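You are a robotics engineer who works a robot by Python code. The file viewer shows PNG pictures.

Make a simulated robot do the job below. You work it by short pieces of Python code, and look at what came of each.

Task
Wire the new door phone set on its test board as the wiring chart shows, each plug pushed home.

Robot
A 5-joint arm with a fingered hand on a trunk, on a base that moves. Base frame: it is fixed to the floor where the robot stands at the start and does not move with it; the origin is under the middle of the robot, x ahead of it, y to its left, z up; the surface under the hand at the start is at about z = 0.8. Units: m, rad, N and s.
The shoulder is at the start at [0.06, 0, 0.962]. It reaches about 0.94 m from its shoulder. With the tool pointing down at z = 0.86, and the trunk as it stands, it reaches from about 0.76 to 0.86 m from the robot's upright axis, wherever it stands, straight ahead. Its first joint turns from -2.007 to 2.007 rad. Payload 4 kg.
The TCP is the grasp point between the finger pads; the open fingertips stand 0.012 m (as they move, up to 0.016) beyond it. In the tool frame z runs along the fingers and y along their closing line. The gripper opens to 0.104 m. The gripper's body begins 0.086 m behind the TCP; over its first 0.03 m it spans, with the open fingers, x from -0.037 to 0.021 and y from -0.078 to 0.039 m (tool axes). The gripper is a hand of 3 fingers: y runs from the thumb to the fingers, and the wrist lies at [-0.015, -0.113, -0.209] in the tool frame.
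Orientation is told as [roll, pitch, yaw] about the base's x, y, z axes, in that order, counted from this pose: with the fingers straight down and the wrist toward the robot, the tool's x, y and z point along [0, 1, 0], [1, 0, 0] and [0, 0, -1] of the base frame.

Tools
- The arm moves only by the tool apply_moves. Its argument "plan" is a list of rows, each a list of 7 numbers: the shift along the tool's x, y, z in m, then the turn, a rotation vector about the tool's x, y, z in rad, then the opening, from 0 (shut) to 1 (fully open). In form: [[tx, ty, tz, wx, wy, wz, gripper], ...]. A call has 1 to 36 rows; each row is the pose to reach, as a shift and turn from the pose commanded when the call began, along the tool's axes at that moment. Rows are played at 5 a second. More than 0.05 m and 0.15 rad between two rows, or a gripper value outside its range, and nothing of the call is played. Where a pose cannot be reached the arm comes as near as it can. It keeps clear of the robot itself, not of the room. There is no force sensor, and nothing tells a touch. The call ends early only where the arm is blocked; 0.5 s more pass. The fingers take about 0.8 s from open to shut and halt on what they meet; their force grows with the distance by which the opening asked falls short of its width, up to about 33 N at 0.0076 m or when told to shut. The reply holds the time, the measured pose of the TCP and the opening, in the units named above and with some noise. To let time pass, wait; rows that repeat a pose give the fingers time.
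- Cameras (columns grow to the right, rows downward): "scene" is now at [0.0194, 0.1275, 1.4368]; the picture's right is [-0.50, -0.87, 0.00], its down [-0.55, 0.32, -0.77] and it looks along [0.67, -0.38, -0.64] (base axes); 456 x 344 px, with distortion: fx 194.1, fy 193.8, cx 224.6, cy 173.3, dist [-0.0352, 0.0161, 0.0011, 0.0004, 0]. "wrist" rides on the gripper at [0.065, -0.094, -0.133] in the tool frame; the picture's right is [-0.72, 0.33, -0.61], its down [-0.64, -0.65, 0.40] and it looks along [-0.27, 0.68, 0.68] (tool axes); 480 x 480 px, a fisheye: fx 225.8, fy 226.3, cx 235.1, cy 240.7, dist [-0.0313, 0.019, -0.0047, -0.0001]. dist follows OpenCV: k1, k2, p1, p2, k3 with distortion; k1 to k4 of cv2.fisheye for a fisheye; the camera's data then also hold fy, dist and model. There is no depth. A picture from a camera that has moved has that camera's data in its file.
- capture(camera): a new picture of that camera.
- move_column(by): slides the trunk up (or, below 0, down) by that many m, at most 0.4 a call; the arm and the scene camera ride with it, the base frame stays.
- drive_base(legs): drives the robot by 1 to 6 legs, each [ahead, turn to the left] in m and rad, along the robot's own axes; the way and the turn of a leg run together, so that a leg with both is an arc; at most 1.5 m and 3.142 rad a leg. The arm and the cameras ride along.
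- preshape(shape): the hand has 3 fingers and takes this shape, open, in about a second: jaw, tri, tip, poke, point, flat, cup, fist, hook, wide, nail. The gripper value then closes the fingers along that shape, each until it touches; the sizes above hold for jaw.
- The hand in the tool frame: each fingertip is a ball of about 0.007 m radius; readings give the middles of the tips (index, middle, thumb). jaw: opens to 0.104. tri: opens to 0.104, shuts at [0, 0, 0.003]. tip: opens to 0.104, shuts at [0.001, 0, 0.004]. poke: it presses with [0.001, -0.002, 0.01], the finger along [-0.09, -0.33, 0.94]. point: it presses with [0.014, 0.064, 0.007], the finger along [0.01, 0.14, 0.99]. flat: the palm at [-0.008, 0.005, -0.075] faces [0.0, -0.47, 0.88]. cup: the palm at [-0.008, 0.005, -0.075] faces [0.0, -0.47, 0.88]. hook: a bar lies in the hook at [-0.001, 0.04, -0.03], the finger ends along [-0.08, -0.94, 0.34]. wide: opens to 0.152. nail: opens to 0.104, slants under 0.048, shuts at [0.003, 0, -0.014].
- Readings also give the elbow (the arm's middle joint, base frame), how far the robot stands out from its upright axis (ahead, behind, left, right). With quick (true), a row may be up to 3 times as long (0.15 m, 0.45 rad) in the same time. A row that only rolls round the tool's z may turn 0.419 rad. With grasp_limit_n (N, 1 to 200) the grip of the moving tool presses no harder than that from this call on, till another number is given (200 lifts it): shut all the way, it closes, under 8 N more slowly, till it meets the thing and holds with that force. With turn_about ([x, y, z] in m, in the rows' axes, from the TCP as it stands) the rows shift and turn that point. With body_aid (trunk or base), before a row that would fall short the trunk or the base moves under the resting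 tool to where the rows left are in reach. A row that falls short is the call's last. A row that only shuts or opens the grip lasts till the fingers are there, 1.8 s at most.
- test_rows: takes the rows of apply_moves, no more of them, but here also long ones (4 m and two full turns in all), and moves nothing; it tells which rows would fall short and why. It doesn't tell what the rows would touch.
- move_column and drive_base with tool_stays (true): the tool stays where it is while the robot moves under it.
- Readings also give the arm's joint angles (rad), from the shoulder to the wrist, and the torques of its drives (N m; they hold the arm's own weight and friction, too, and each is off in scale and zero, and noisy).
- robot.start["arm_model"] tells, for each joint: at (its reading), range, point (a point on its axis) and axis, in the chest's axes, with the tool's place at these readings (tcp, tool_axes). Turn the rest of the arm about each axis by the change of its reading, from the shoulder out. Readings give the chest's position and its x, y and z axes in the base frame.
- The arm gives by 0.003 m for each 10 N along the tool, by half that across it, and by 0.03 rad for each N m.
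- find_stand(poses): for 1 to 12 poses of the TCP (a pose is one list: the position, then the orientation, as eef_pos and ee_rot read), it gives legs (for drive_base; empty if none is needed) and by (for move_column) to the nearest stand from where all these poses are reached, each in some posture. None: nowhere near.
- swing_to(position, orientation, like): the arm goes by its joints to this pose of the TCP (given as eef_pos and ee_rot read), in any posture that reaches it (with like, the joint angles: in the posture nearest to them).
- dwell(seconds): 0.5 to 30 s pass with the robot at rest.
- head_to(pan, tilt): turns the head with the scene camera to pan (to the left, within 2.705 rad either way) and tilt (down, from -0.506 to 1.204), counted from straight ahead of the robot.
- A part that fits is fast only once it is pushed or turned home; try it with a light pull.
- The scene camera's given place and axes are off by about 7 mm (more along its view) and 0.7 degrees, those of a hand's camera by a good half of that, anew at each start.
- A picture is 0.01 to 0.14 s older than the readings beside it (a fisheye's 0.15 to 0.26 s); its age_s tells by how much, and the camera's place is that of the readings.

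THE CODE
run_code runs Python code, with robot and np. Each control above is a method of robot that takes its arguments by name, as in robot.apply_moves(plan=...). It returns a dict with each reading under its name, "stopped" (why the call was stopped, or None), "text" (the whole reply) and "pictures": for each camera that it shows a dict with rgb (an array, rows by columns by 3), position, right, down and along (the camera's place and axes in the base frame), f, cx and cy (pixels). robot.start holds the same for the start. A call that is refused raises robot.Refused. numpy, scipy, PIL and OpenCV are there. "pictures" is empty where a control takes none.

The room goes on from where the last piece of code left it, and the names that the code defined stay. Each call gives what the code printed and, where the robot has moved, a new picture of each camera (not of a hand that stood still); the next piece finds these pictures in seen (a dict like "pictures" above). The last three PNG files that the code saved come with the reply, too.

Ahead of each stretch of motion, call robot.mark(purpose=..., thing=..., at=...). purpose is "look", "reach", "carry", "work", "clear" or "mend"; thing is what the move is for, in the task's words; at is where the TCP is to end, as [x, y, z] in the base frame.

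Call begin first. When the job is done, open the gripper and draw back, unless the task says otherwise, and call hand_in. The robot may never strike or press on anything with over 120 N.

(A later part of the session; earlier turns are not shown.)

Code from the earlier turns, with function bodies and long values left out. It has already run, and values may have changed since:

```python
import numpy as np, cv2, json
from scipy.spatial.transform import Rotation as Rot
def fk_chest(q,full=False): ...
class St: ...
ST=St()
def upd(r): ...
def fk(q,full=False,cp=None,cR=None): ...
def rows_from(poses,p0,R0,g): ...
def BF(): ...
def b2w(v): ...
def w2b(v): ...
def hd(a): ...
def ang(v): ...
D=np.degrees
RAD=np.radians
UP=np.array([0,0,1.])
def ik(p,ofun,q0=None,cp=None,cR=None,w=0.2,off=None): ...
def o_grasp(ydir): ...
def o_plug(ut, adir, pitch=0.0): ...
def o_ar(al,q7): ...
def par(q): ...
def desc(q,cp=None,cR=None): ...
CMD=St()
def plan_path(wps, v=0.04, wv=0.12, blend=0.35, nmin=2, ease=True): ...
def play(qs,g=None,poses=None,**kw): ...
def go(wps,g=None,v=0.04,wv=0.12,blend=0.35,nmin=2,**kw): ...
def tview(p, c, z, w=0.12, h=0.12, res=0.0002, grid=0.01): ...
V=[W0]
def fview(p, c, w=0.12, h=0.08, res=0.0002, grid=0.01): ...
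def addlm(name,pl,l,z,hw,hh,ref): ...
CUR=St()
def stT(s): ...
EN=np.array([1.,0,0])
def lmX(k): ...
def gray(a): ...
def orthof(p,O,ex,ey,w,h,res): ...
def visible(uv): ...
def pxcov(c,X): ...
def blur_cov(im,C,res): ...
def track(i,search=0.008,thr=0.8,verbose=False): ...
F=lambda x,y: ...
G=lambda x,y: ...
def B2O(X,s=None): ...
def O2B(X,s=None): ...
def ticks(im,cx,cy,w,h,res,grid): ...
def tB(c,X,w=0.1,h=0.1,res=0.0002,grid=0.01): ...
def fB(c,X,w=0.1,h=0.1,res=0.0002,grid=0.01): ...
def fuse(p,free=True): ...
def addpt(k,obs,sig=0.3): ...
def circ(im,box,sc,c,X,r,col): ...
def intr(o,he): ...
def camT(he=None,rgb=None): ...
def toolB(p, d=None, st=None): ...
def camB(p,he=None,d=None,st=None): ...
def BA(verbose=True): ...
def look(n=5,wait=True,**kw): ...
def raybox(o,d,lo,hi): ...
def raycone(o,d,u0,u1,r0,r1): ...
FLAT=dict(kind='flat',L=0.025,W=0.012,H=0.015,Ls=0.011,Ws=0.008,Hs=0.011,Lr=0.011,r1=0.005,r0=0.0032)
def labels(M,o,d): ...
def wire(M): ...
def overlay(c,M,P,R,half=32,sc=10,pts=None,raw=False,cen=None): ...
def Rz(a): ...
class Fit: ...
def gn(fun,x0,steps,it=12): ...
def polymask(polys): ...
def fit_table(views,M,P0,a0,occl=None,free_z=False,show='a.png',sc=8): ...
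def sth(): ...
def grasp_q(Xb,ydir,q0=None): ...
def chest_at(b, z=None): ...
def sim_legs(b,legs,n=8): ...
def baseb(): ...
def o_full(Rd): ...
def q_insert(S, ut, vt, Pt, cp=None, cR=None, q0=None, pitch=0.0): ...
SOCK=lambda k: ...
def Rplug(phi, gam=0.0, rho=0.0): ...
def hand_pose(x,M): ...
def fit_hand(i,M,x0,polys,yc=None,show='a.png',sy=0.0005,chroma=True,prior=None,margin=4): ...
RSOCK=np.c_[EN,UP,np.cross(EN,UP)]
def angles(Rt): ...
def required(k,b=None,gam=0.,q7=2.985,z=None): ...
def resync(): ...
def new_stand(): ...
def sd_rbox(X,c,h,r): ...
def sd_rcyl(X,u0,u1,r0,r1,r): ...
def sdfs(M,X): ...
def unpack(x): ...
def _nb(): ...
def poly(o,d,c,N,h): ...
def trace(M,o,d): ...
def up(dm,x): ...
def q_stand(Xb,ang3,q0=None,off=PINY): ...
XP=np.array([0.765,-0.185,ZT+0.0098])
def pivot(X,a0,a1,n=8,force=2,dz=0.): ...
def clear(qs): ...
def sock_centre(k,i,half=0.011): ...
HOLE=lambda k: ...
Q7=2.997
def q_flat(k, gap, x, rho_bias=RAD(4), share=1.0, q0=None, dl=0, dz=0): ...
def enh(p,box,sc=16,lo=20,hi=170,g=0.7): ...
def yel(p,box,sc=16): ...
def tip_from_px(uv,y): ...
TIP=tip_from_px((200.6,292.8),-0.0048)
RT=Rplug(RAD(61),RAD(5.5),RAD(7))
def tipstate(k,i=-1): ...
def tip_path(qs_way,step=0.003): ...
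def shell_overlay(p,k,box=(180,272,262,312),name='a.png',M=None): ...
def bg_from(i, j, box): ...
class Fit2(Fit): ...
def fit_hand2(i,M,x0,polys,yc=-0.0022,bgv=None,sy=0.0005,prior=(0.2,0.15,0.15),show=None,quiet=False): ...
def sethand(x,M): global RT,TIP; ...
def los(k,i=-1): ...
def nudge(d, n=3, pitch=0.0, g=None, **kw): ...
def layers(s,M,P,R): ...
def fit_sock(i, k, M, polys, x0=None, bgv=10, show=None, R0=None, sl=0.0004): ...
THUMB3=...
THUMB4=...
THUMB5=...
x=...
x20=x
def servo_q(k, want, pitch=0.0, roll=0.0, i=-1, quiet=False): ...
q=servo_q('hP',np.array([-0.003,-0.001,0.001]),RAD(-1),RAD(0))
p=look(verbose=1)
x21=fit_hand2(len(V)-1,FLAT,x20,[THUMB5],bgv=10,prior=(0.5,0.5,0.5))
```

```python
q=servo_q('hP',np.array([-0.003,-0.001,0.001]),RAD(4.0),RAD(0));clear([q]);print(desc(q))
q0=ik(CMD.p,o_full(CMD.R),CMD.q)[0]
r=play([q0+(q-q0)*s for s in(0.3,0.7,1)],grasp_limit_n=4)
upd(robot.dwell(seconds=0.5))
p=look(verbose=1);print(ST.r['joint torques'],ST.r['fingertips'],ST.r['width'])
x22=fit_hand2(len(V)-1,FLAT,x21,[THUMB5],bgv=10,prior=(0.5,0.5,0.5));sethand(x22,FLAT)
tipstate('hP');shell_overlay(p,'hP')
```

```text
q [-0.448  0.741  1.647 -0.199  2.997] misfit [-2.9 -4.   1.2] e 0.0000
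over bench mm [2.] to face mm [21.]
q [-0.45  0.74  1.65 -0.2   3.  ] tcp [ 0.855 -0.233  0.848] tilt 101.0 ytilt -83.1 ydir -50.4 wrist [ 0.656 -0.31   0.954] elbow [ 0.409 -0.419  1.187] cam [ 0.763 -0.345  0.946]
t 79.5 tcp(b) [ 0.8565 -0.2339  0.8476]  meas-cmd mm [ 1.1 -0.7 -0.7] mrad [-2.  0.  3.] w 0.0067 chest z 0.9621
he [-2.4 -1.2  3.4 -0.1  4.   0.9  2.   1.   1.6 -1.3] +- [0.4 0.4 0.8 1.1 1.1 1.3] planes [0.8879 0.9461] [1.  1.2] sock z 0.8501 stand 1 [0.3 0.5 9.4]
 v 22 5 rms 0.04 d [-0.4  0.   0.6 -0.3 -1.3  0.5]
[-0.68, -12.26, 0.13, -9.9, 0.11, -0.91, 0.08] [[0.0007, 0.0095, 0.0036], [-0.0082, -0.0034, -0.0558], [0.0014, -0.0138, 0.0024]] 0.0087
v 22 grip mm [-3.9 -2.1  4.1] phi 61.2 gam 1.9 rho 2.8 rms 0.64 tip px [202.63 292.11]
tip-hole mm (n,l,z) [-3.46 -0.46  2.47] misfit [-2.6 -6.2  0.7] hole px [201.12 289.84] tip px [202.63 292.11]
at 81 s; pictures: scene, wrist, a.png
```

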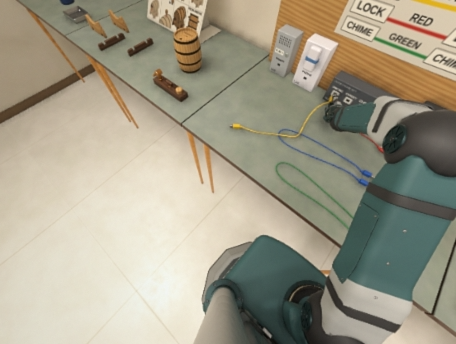

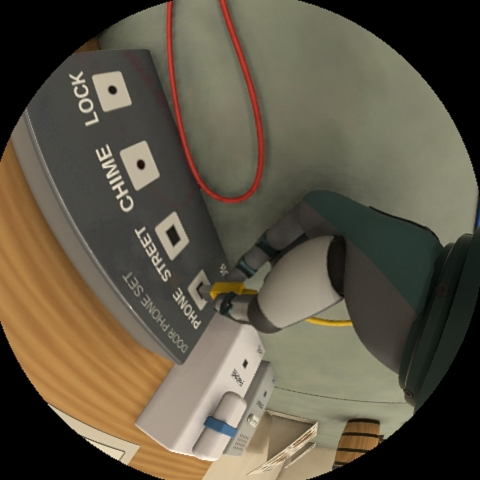

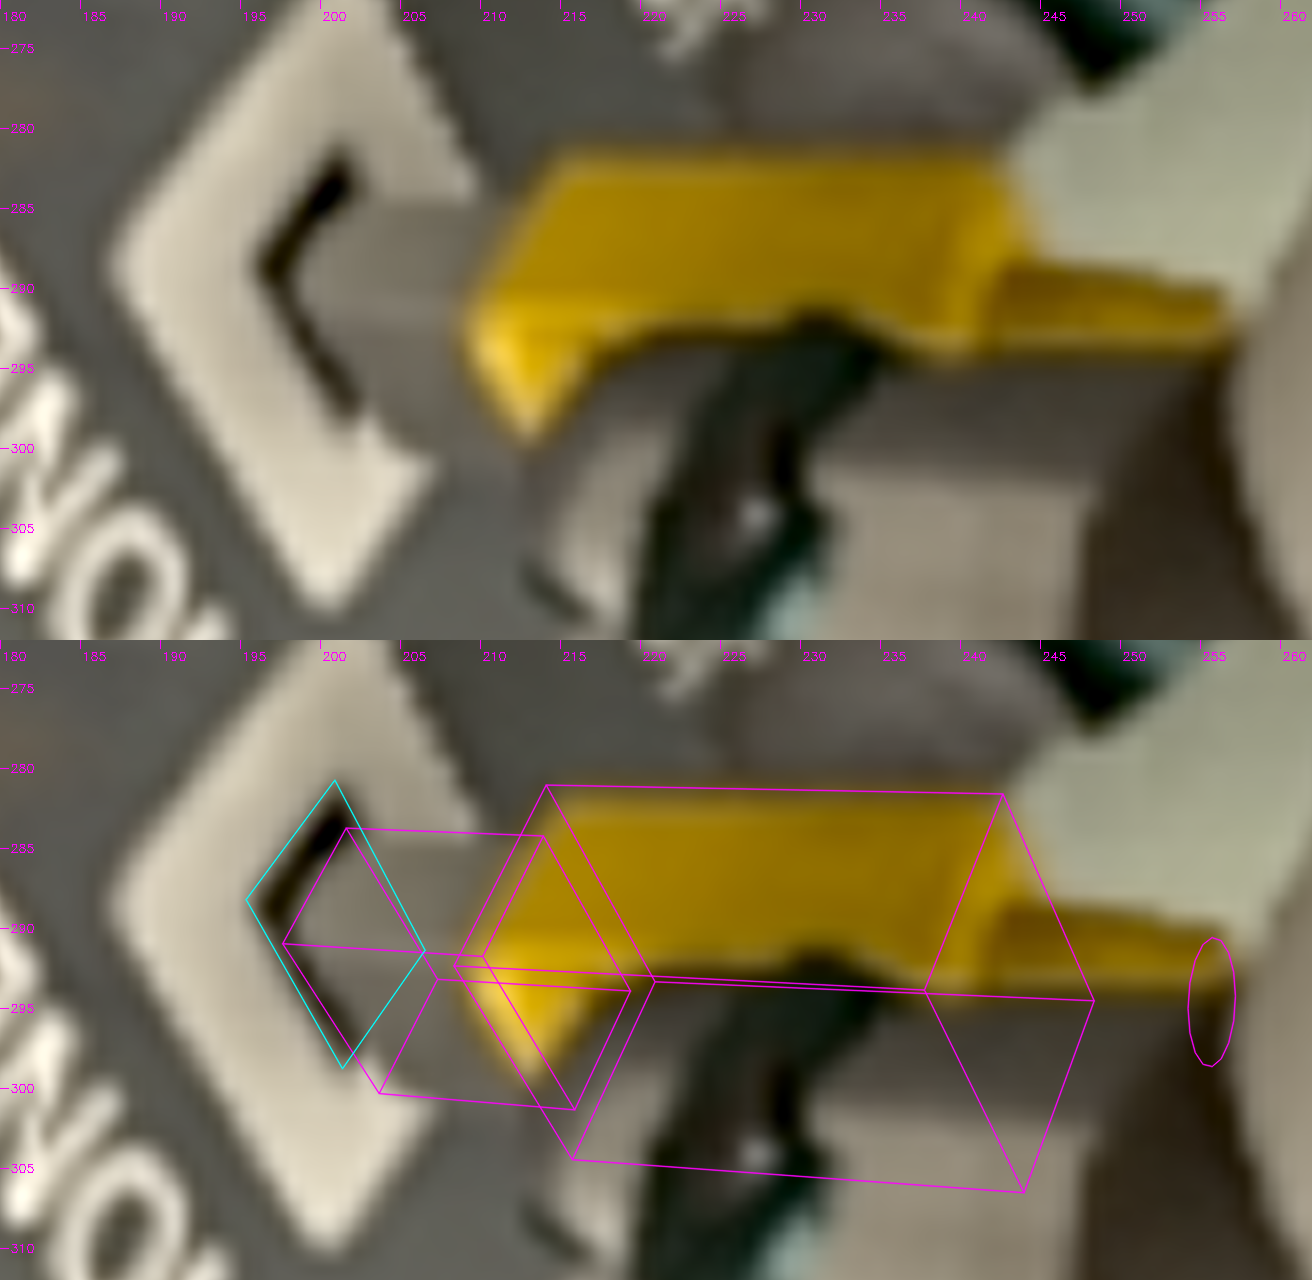

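```python
d0=tipstate('hP');L_=los('hP')
ds=[(-0.0018*L_-d0)*0.6]+[s*L_-d0 for s in(-0.0018,-0.0013,-0.0008,-0.0003)]
r=nudge(ds)
p=look(verbose=1,free=False);print(ST.r['joint torques'],ST.r['fingertips'])
tipstate('hP');shell_overlay(p,'hP')
x=fit_hand2(len(V)-1,FLAT,x22,[THUMB5],bgv=10,prior=(0.5,0.5,0.5));xk=fit_sock(len(V)-1,'hP',FLAT,[THUMB5],x0=[0,0,0,0,-0.1,0])
```

```text
tip-hole mm (n,l,z) [-3.46 -0.46  2.47] misfit [-2.6 -6.2  0.7] hole px [201.12 289.84] tip px [202.63 292.11]
t 81.8 tcp(b) [ 0.858  -0.2328  0.8442]  meas-cmd mm [-0.5  0.2 -1.8] mrad [-2.  1.  2.] w 0.0072 chest z 0.9621
he [-2.4 -1.2  3.4 -0.2  3.9  0.8  2.   1.   1.6 -1.2] +- [0.4 0.4 0.8 1.1 1.1 1.3] planes [0.8879 0.9461] [1.  1.2] sock z 0.8501 stand 1 [0.3 0.5 9.4]
 v 23 5 rms 0.03 d [ 0.2  0.5  0.5  0.5 -2.7  0.1]
[-1.14, -12.73, 0.37, -9.68, 0.07, -0.96, 0.01] [[0.0007, 0.0095, 0.0036], [-0.0078, -0.0029, -0.0555], [0.0001, -0.0144, 0.0029]]
tip-hole mm (n,l,z) [-0.47  0.49  0.34] misfit [-2.6 -6.3  0.6] hole px [202.16 291.33] tip px [202.62 292.1 ]
v 23 grip mm [-4.4 -1.8  4.3] phi 62.5 gam 1.6 rho 0.4 rms 0.57 tip px [203.47 292.52]
v 23 depth -1.2 off l,z [0.8 0.4] roll,pitch(+down),yaw [-4.3 -5.4  1.9] rms 0.61 pinch in plug [-12.4  -0.8   3.6] in hand [62.6  1.1  1.2]
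at 82 s; pictures: scene, wrist, a.png
```

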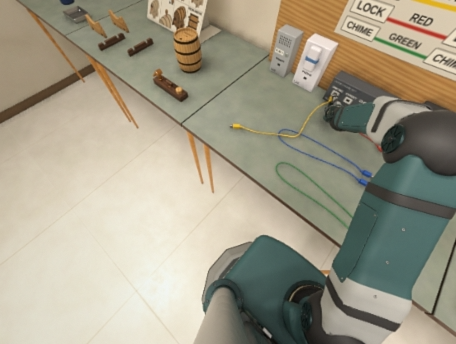

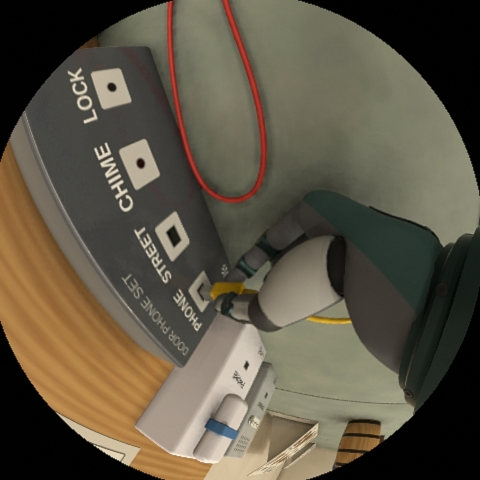

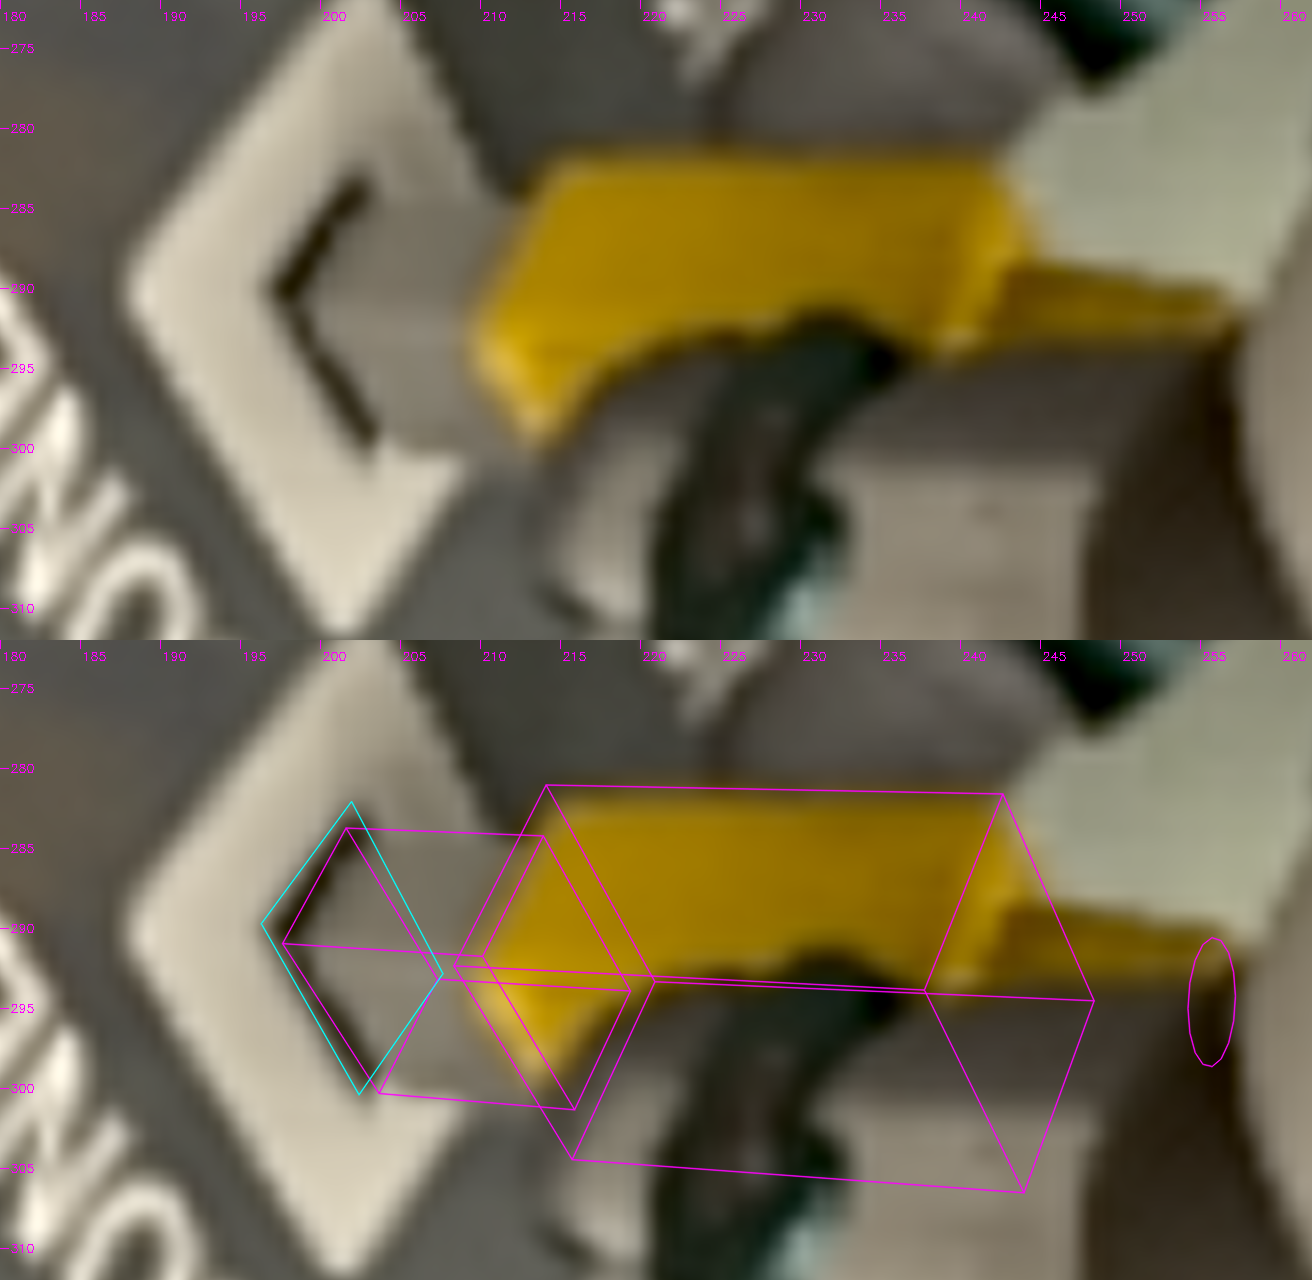

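```python
r=nudge([[-0.0008,-0.0003,0],[-0.0008,-0.0012,0],[-0.0002,-0.0012,0],[0.0005,-0.0012,0],[0.0012,-0.0012,-0.0002],[0.002,-0.0013,-0.0003]])
p=look(verbose=1,free=False);print(ST.r['joint torques'],ST.r['fingertips'])
tipstate('hP');shell_overlay(p,'hP')
xk=fit_sock(len(V)-1,'hP',FLAT,[THUMB5],x0=[0,0,0,0,-0.1,0])
```

```text
t 83.8 tcp(b) [ 0.8602 -0.2344  0.8458]  meas-cmd mm [-0.4 -0.1  0.1] mrad [-4. -0.  4.] w 0.0072 chest z 0.9621
he [-2.4 -1.3  3.4 -0.2  3.8  0.7  2.   1.   1.6 -1.2] +- [0.4 0.4 0.8 1.1 1.1 1.3] planes [0.8879 0.9461] [1.  1.2] sock z 0.8501 stand 1 [0.3 0.5 9.3]
 v 24 5 rms 0.02 d [-0.  -0.4 -0.   0.4 -1.3  0.5]
[-0.38, -12.72, 0.44, -10.16, 0.13, -1.01, 0.02] [[0.0007, 0.0095, 0.0036], [-0.0078, -0.0029, -0.0555], [0.0001, -0.0144, 0.0029]]
tip-hole mm (n,l,z) [ 1.08 -1.65  0.19] misfit [-2.7 -6.3  0.5] hole px [204.49 293.48] tip px [202.62 292.1 ]
v 24 depth 0.0 off l,z [0. 0.] roll,pitch(+down),yaw [-3.1 -5.3  4.8] rms 0.53 pinch in plug [-12.3  -0.8   3.7] in hand [65.6  1.1  2.6]
at 84 s; pictures: scene, wrist, a.png
```

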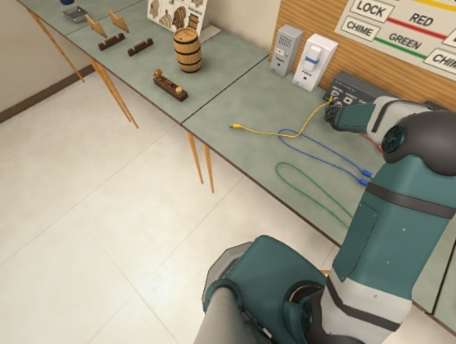

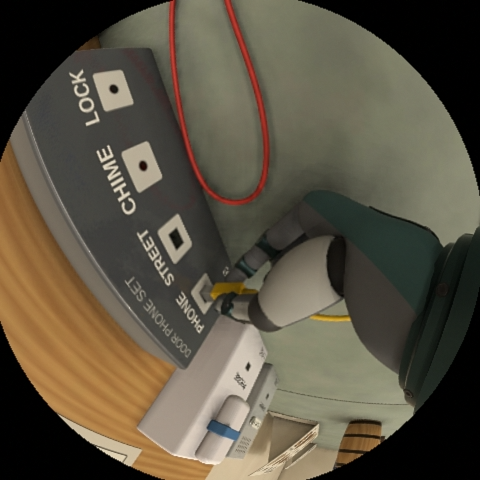

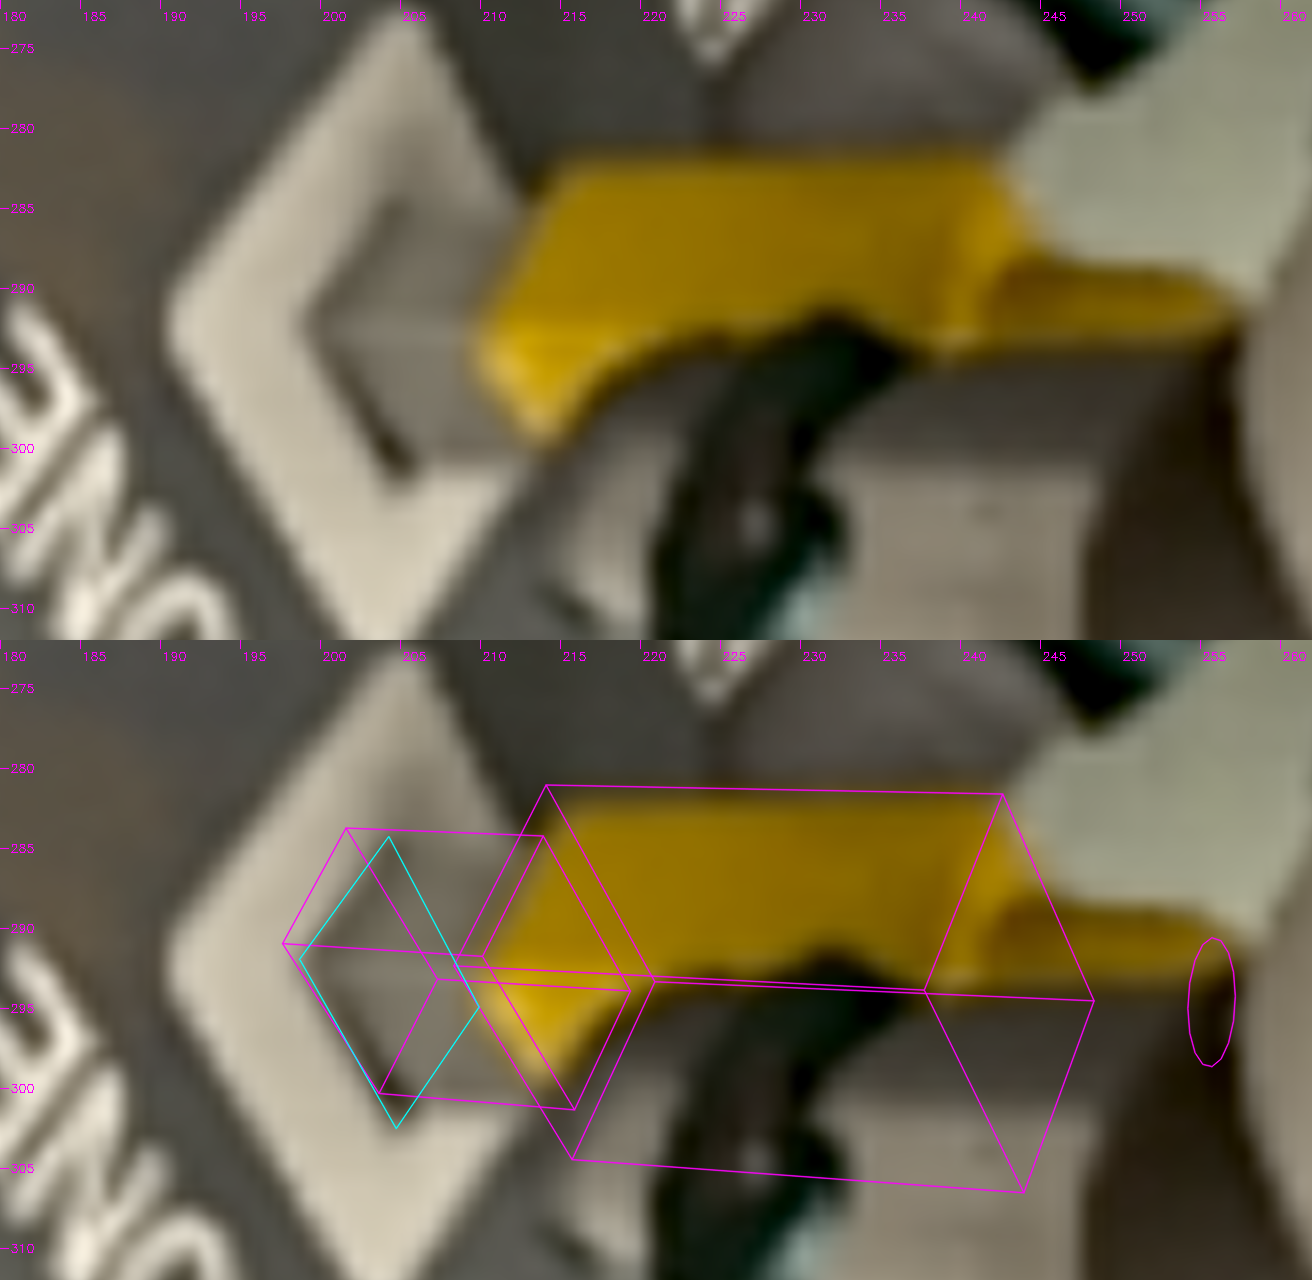

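```python
r=nudge([0.003,0.0003,-0.0003],n=5)
p=look(verbose=1,free=False);print(ST.r['joint torques'],ST.r['fingertips'])
tipstate('hP');shell_overlay(p,'hP')
xk=fit_sock(len(V)-1,'hP',FLAT,[THUMB5],x0=[0.001,0,0,0,-0.1,0.05])
```

```text
t 85.6 tcp(b) [ 0.8612 -0.2329  0.846 ]  meas-cmd mm [-2.3  1.1  0.6] mrad [-5. -2.  4.] w 0.0049 chest z 0.9621
he [-2.4 -1.3  3.4 -0.2  3.7  0.6  1.9  1.   1.6 -1.2] +- [0.4 0.4 0.8 1.1 1.1 1.3] planes [0.8879 0.9461] [1.  1.2] sock z 0.8501 stand 1 [0.3 0.6 9.3]
 v 25 5 rms 0.02 d [ 0.5  0.   0.1  0.4 -1.4 -0.2]
[-0.35, -12.99, 0.35, -11.62, 0.03, -1.34, 0.01] [[0.002, 0.0106, 0.0048], [-0.0078, -0.0029, -0.0555], [0.001, -0.0129, 0.003]]
tip-hole mm (n,l,z) [ 2.82 -0.86  0.55] misfit [-2.8 -6.3  0.5] hole px [205.99 292.82] tip px [202.62 292.1 ]
v 25 depth 1.9 off l,z [ 0.1 -0.1] roll,pitch(+down),yaw [-4.1 -5.9  4.6] rms 0.46 pinch in plug [-12.4  -0.2   3.3] in hand [65.4  1.8  1.6]
at 86 s; pictures: scene, wrist, a.png
```

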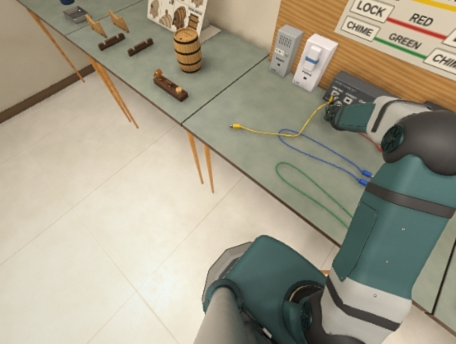

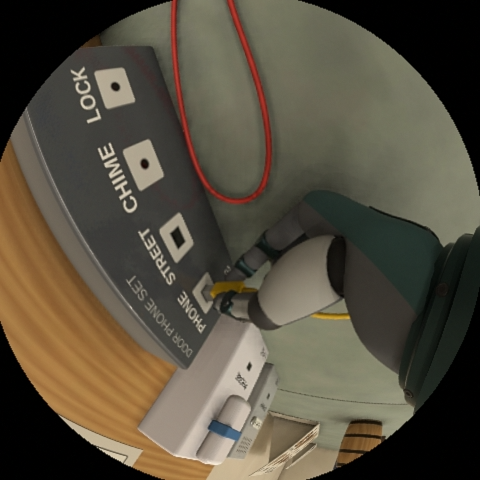

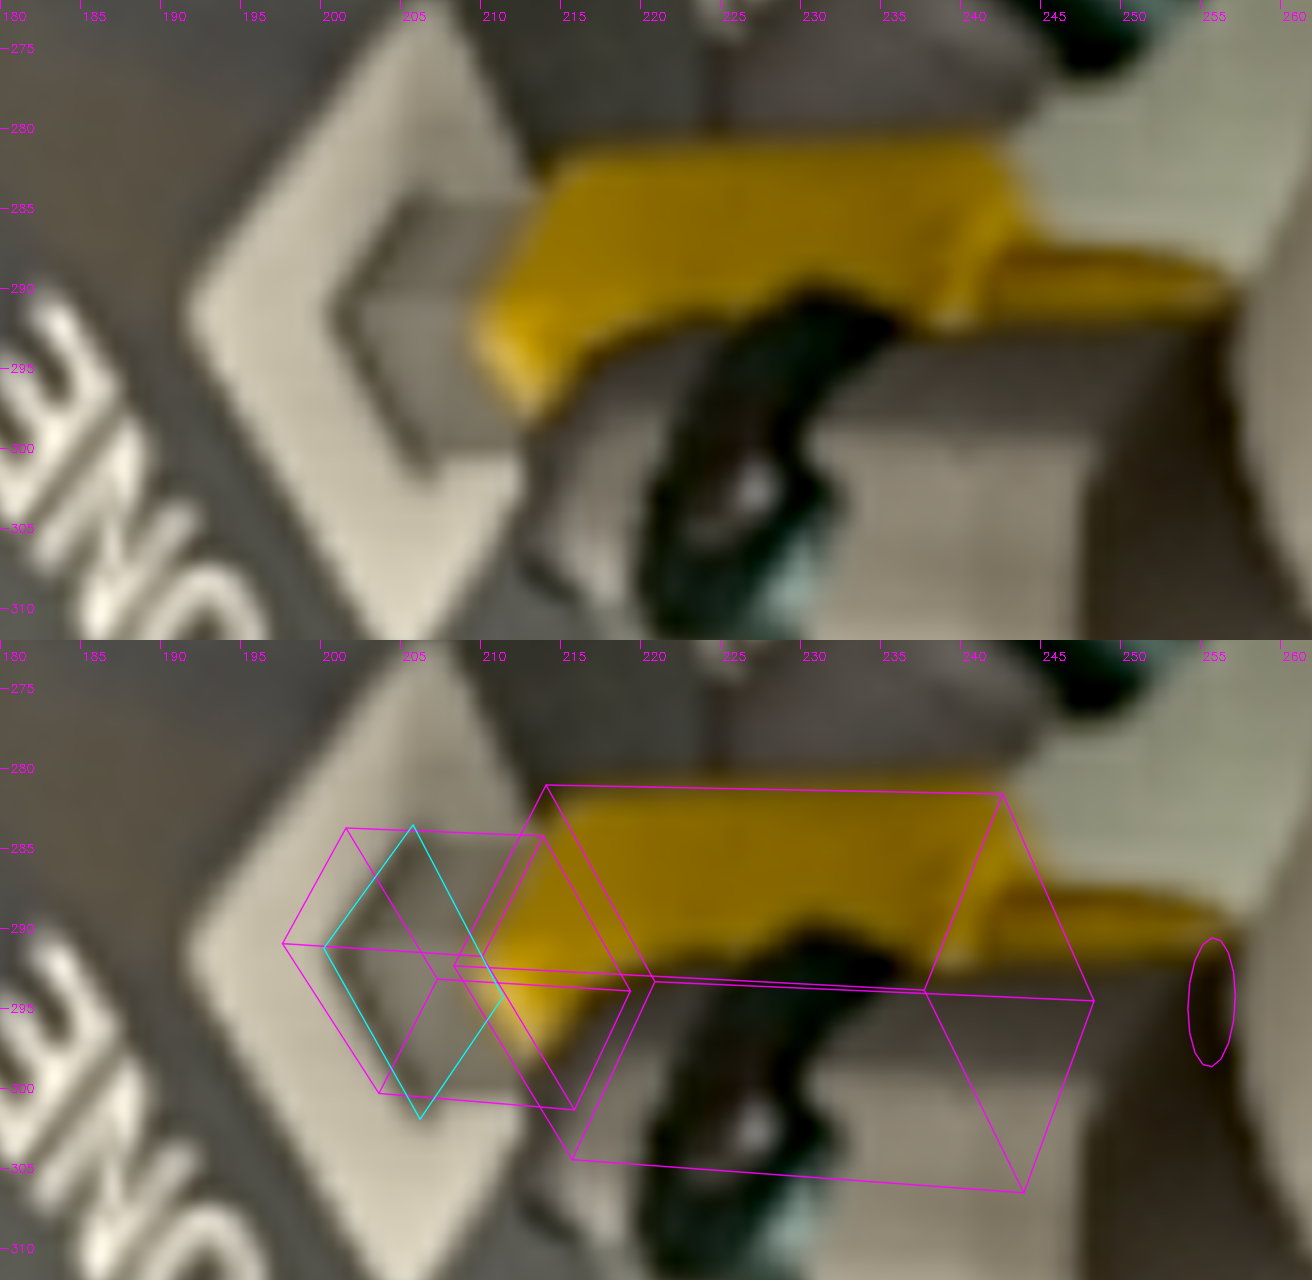

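```python
def set_mouth(k,i=-1):
    global TIP
    tp,tR=toolB(V[i]);TIP=tR.T@(HOLE(k)-tp)
set_mouth('hP')
r=nudge([0.0035,0.0009,0.0007],n=6,pitch=RAD(-3))
p=look(verbose=1,free=False);print(ST.r['joint torques'],ST.r['fingertips'],ST.r['width'])
xk=fit_sock(len(V)-1,'hP',FLAT,[THUMB5],x0=[0.004,0,0,-0.05,-0.03,0.03],show='a.png')
```

```text
t 87.6 tcp(b) [ 0.8643 -0.2336  0.8469]  meas-cmd mm [-2.5 -0.4 -0.7] mrad [-1.  1.  2.] w 0.0055 chest z 0.9621
he [-2.4 -1.3  3.4 -0.2  3.6  0.5  1.9  1.   1.6 -1.2] +- [0.4 0.4 0.8 1.1 1.1 1.3] planes [0.8879 0.9461] [1.  1.2] sock z 0.8500 stand 1 [0.3 0.6 9.2]
 v 26 5 rms 0.03 d [ 0.1  0.   0.1  1.1 -3.   0.5]
[-0.92, -13.3, 0.18, -13.35, 0.14, -1.67, -0.03] [[0.0012, 0.009, 0.0034], [-0.0078, -0.0029, -0.0555], [0.001, -0.0129, 0.003]] 0.0055
v 26 depth 2.4 off l,z [0.2 0.2] roll,pitch(+down),yaw [-3.7 -2.2  7.5] rms 0.42 pinch in plug [-10.8  -1.1   2.7] in hand [68.3  1.4  3. ]
at 88 s; pictures: scene, wrist, a.png
```

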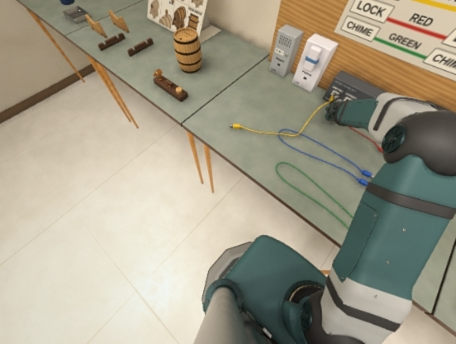

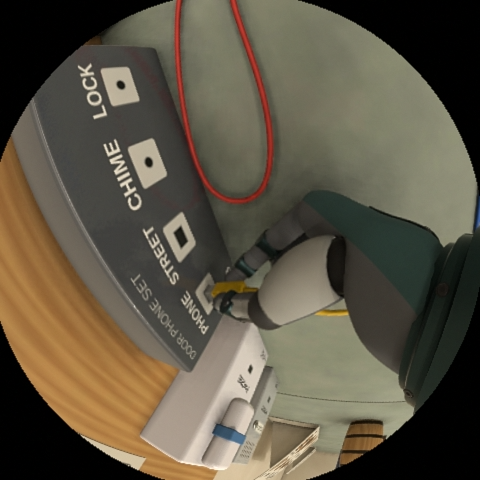

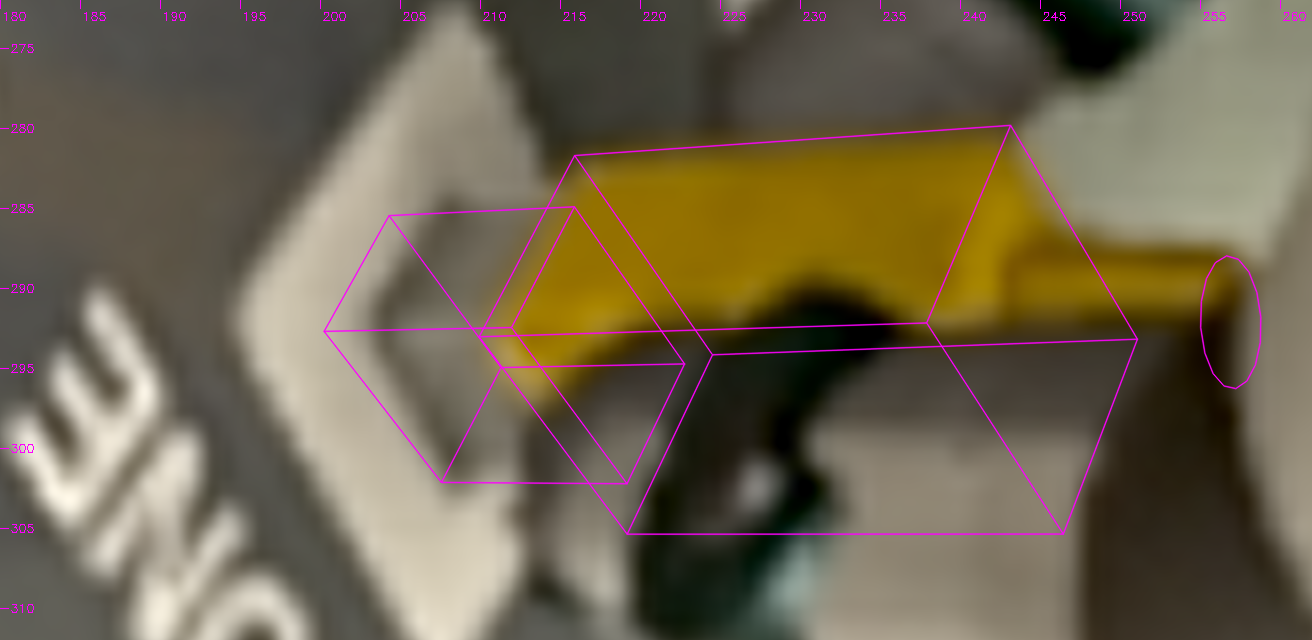

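```python
r=nudge([-0.0003,0.003,0.0004],n=5,grasp_limit_n=8)
p=look(verbose=1,free=False);print(ST.r['joint torques'],ST.r['fingertips'],ST.r['width'])
xk=fit_sock(len(V)-1,'hP',FLAT,[THUMB5],x0=[0.003,0,0,-0.05,-0.03,0.03],show='a.png')
```

```text
t 89.2 tcp(b) [ 0.8649 -0.2317  0.8464]  meas-cmd mm [-1.7 -1.5 -1.6] mrad [-0.  4. -0.] w 0.0074 chest z 0.9621
he [-2.4 -1.3  3.4 -0.3  3.5  0.4  1.9  0.9  1.6 -1.2] +- [0.4 0.4 0.8 1.1 1.1 1.3] planes [0.8879 0.9461] [1.  1.2] sock z 0.8500 stand 1 [0.3 0.6 9.1]
 v 27 5 rms 0.05 d [ 0.2 -0.1  0.8  1.  -3.5 -1.3]
[-1.12, -13.79, 0.13, -14.08, 0.14, -1.7, -0.01] [[0.0012, 0.009, 0.0034], [-0.0079, -0.004, -0.0579], [0.0002, -0.0124, 0.0034]] 0.0074
v 27 depth 2.5 off l,z [0.4 0.2] roll,pitch(+down),yaw [-0.1 -2.8  2.9] rms 0.45 pinch in plug [-10.   -0.8   2.2] in hand [63.5  1.8  6.5]
at 90 s; pictures: scene, wrist, a.png
```

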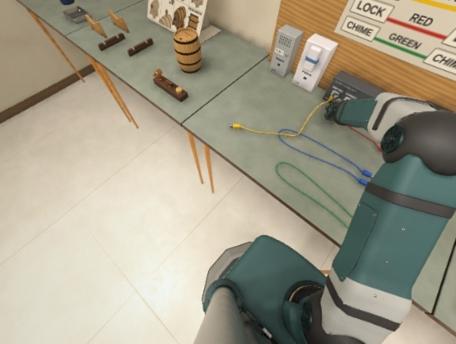

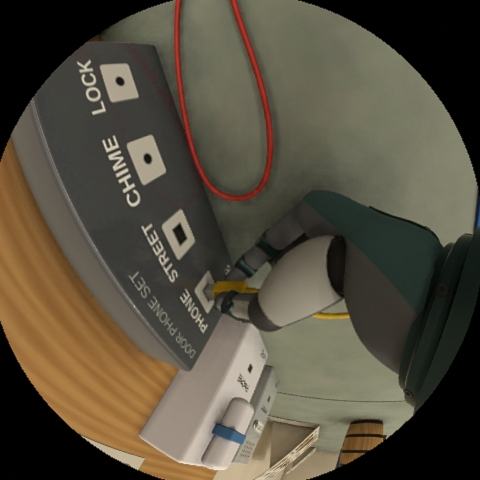

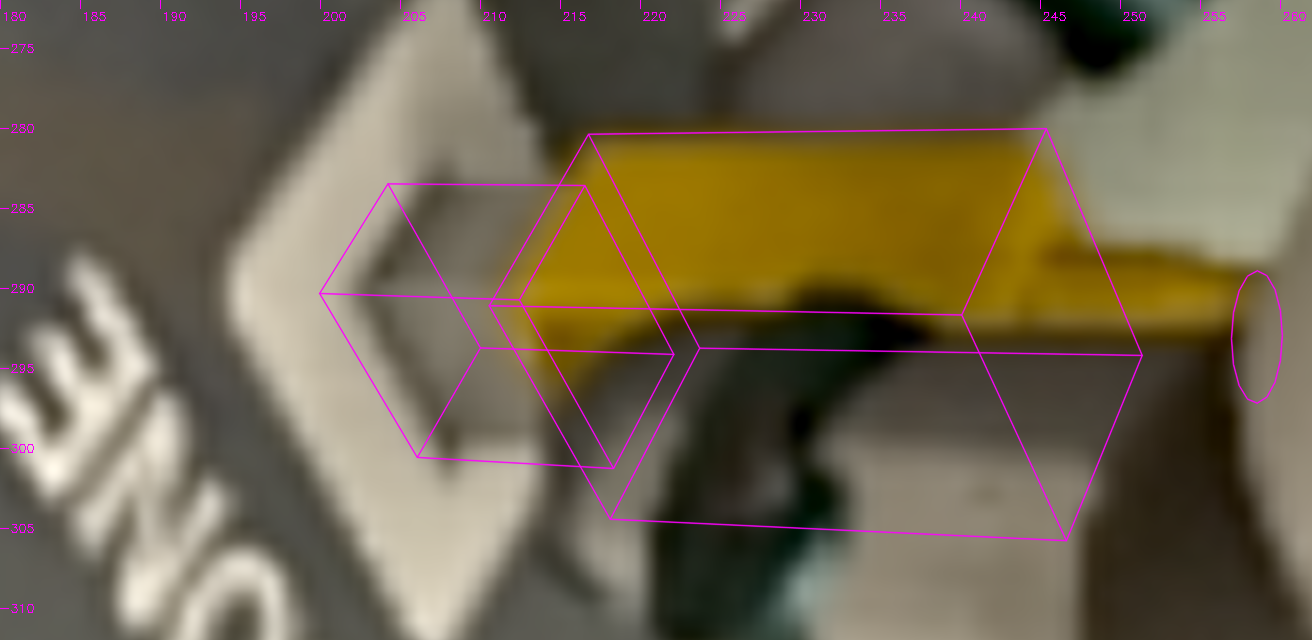

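```python
set_mouth('hP')
r=nudge([[0,0,0]]+[np.array([0.006,-0.001,0.0005])*s for s in(0.1,0.3,0.55,0.8,1)],pitch=RAD(-1),grasp_limit_n=25)
p=look(verbose=1,free=False);print(ST.r['joint torques'],ST.r['fingertips'],ST.r['width'])
xk=fit_sock(len(V)-1,'hP',FLAT,[THUMB3],x0=[0.005,0,0,-0.03,-0.03,0.03],show='a.png')
```

```text
t 91.2 tcp(b) [ 0.8681 -0.231   0.8482]  meas-cmd mm [-4.4  0.3 -0.8] mrad [-0.  3.  2.] w 0.0060 chest z 0.9619
he [-2.3 -1.3  3.4 -0.3  3.4  0.3  1.9  1.   1.6 -1.2] +- [0.4 0.4 0.8 1.1 1.1 1.3] planes [0.8879 0.9461] [1.  1.2] sock z 0.8500 stand 1 [0.3 0.6 9.1]
 v 28 5 rms 0.05 d [-0.1 -0.4  0.2  0.6 -1.1  0.1]
[-0.43, -14.16, 0.24, -16.09, 0.09, -2.54, -0.11] [[0.0012, 0.009, 0.0034], [-0.008, -0.003, -0.059], [0.0, -0.0111, 0.0016]] 0.0058
v 28 depth 4.7 off l,z [0.5 0.3] roll,pitch(+down),yaw [-4.4 -3.3  4.5] rms 0.75 pinch in plug [-9.  -0.1  2.1] in hand [65.3  3.4  2.5]
at 92 s; pictures: scene, wrist, a.png
```

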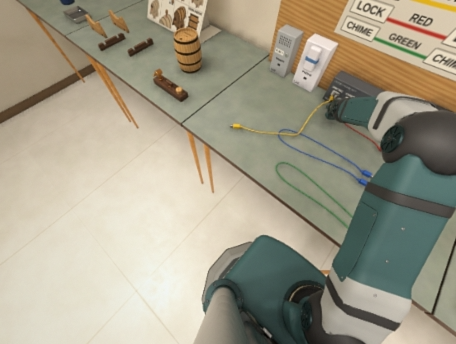

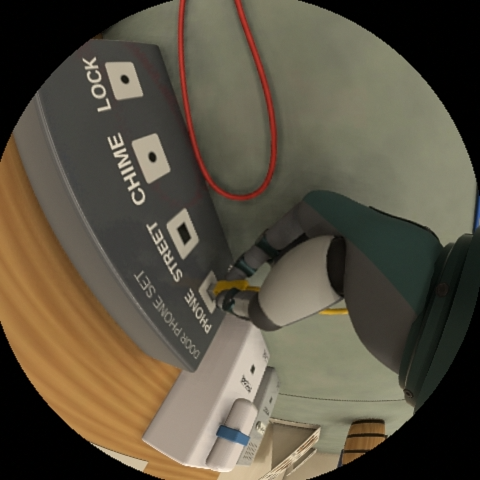

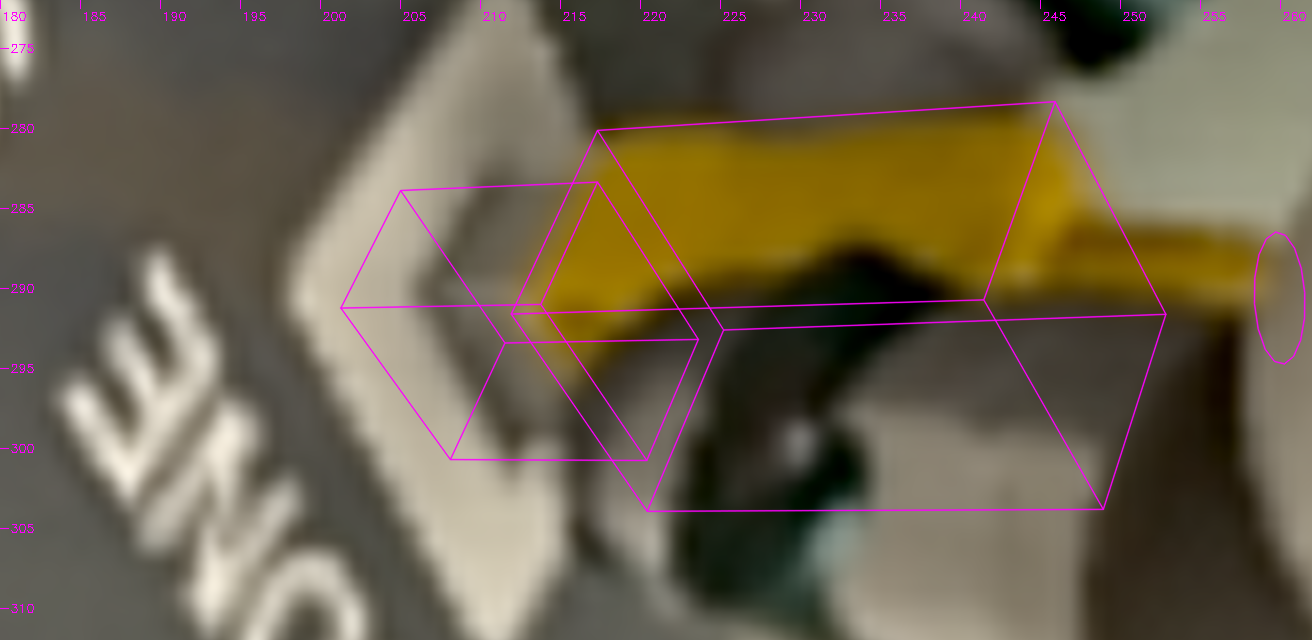

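```python
set_mouth('hP')
r=nudge([[0.0003,0.0007,0.0004],[0.001,0.0012,0.0007],[0.002,0.0013,0.0008],[0.003,0.0013,0.0008],[0.004,0.0012,0.0008],[0.005,0.0011,0.0008]])
p=look(verbose=1,free=False);print(ST.r['joint torques'],ST.r['fingertips'],ST.r['width'])
xk=fit_sock(len(V)-1,'hP',FLAT,[THUMB3],x0=[0.008,0,0,-0.03,-0.03,0.03],show='a.png')
```

```text
t 93.2 tcp(b) [ 0.8701 -0.2316  0.8482]  meas-cmd mm [-7.5 -1.4 -1.6] mrad [-4.  5.  2.] w 0.0058 chest z 0.9619
he [-2.3 -1.3  3.4 -0.3  3.4  0.3  1.9  1.   1.5 -1.2] +- [0.4 0.4 0.8 1.1 1.1 1.3] planes [0.8879 0.9461] [1.  1.2] sock z 0.8500 stand 1 [0.3 0.6 9.1]
 v 29 5 rms 0.06 d [ 0.1  0.1  0.3  1.7 -0.6 -0.1]
[0.27, -14.72, 0.3, -18.74, 0.08, -3.17, -0.08] [[0.0012, 0.009, 0.0034], [-0.008, -0.003, -0.059], [0.0, -0.0111, 0.0016]] 0.0058
v 29 depth 6.7 off l,z [0.4 0.3] roll,pitch(+down),yaw [-1.5 -2.   5.4] rms 0.74 pinch in plug [-8.7 -0.1  1.9] in hand [66.2  2.4  5.5]
at 94 s; pictures: scene, wrist, a.png
```

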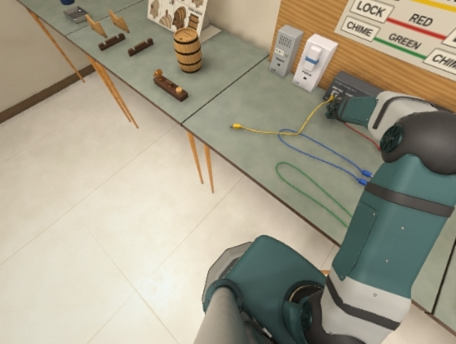

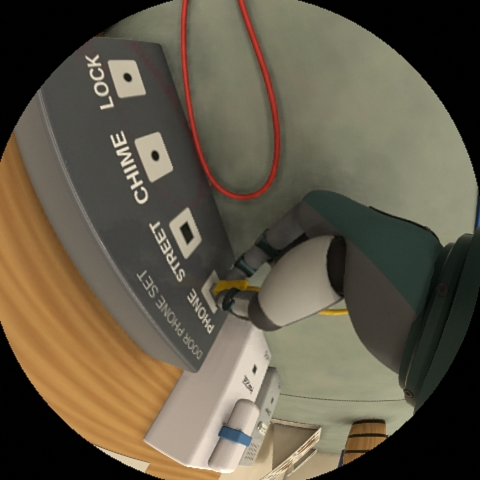

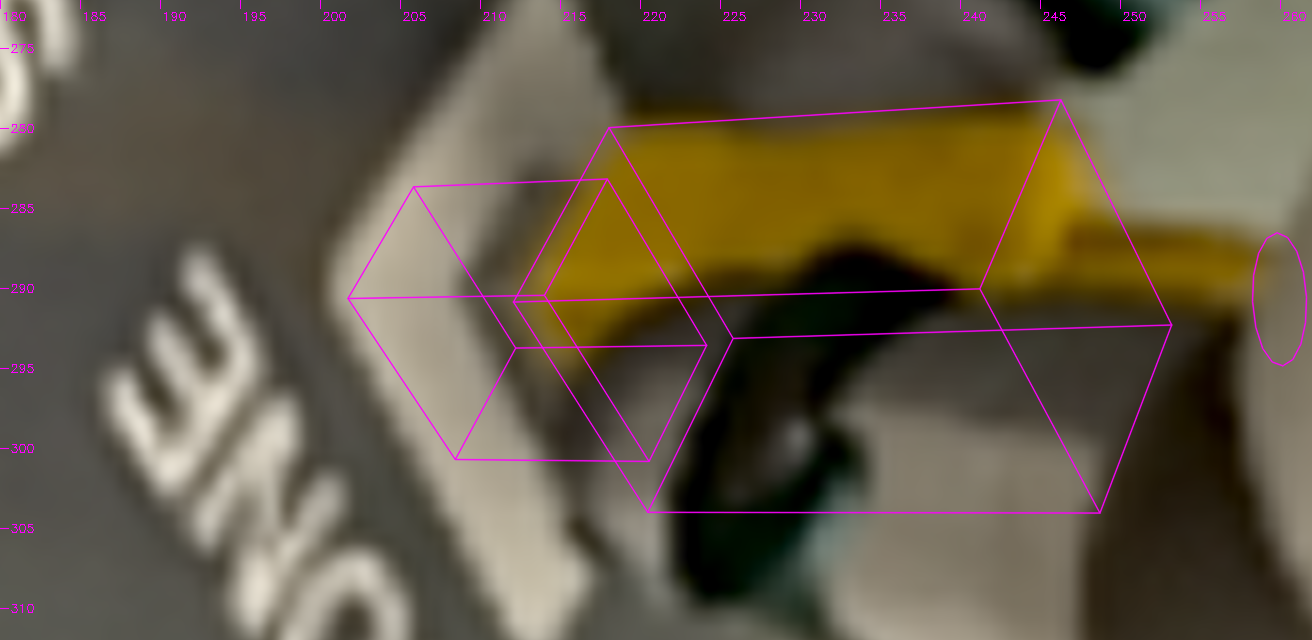

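```python
def force(t0=(-0.75,-12.5,-10.2,-0.9)):
    # rough force of the hand on the plug (board frame) from the drive torques
    t=np.array(ST.r['joint torques'])[[0,1,3,5]]-t0;P,R,J=fk(ST.q,True);ax=[-UP]+[np.cross(UP,(J[3]-J[1])*[1,1,0])/np.linalg.norm((J[3]-J[1])[:2])]*3
    A=np.array([np.cross(a,P-J[i]) for i,a in enumerate(ax)]);w=np.array([1,0.5,0.7,3.])
    return w2b(np.linalg.lstsq(A*w[:,None],t*w,rcond=None)[0]).round(1)
print(force())
r=nudge([0.0012,-0.004,0],n=5)
p=look(verbose=1,free=False);print(ST.r['joint torques'],force(),ST.r['fingertips'],ST.r['width'])
xk=fit_sock(len(V)-1,'hP',FLAT,[THUMB3],x0=[0.008,0,0,-0.03,-0.03,0.03],show='a.png')
```

```text
[20.7  7.2 -0.7]
t 94.9 tcp(b) [ 0.8703 -0.2318  0.8479]  meas-cmd mm [-8.4  2.2 -1.9] mrad [-3.  4.  8.] w 0.0058 chest z 0.9619
he [-2.3 -1.3  3.4 -0.3  3.3  0.2  1.9  1.   1.5 -1.2] +- [0.4 0.4 0.8 1.1 1.1 1.3] planes [0.8879 0.9461] [1.  1.2] sock z 0.8500 stand 1 [0.3 0.7 9. ]
 v 30 5 rms 0.06 d [ 0.6 -0.3  0.1  1.  -2.7  0.6]
[2.28, -14.32, 0.14, -18.61, 0.12, -3.01, 0.12] [21.6  4.6 -1.3] [[0.0012, 0.009, 0.0034], [-0.008, -0.003, -0.059], [0.0, -0.0111, 0.0016]] 0.0061
v 30 depth 8.2 off l,z [0.4 0. ] roll,pitch(+down),yaw [-1.9 -4.6  4.2] rms 0.67 pinch in plug [-9.3  0.6  3.3] in hand [64.8  4.8  5.2]
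at 95 s; pictures: scene, wrist, a.png
```

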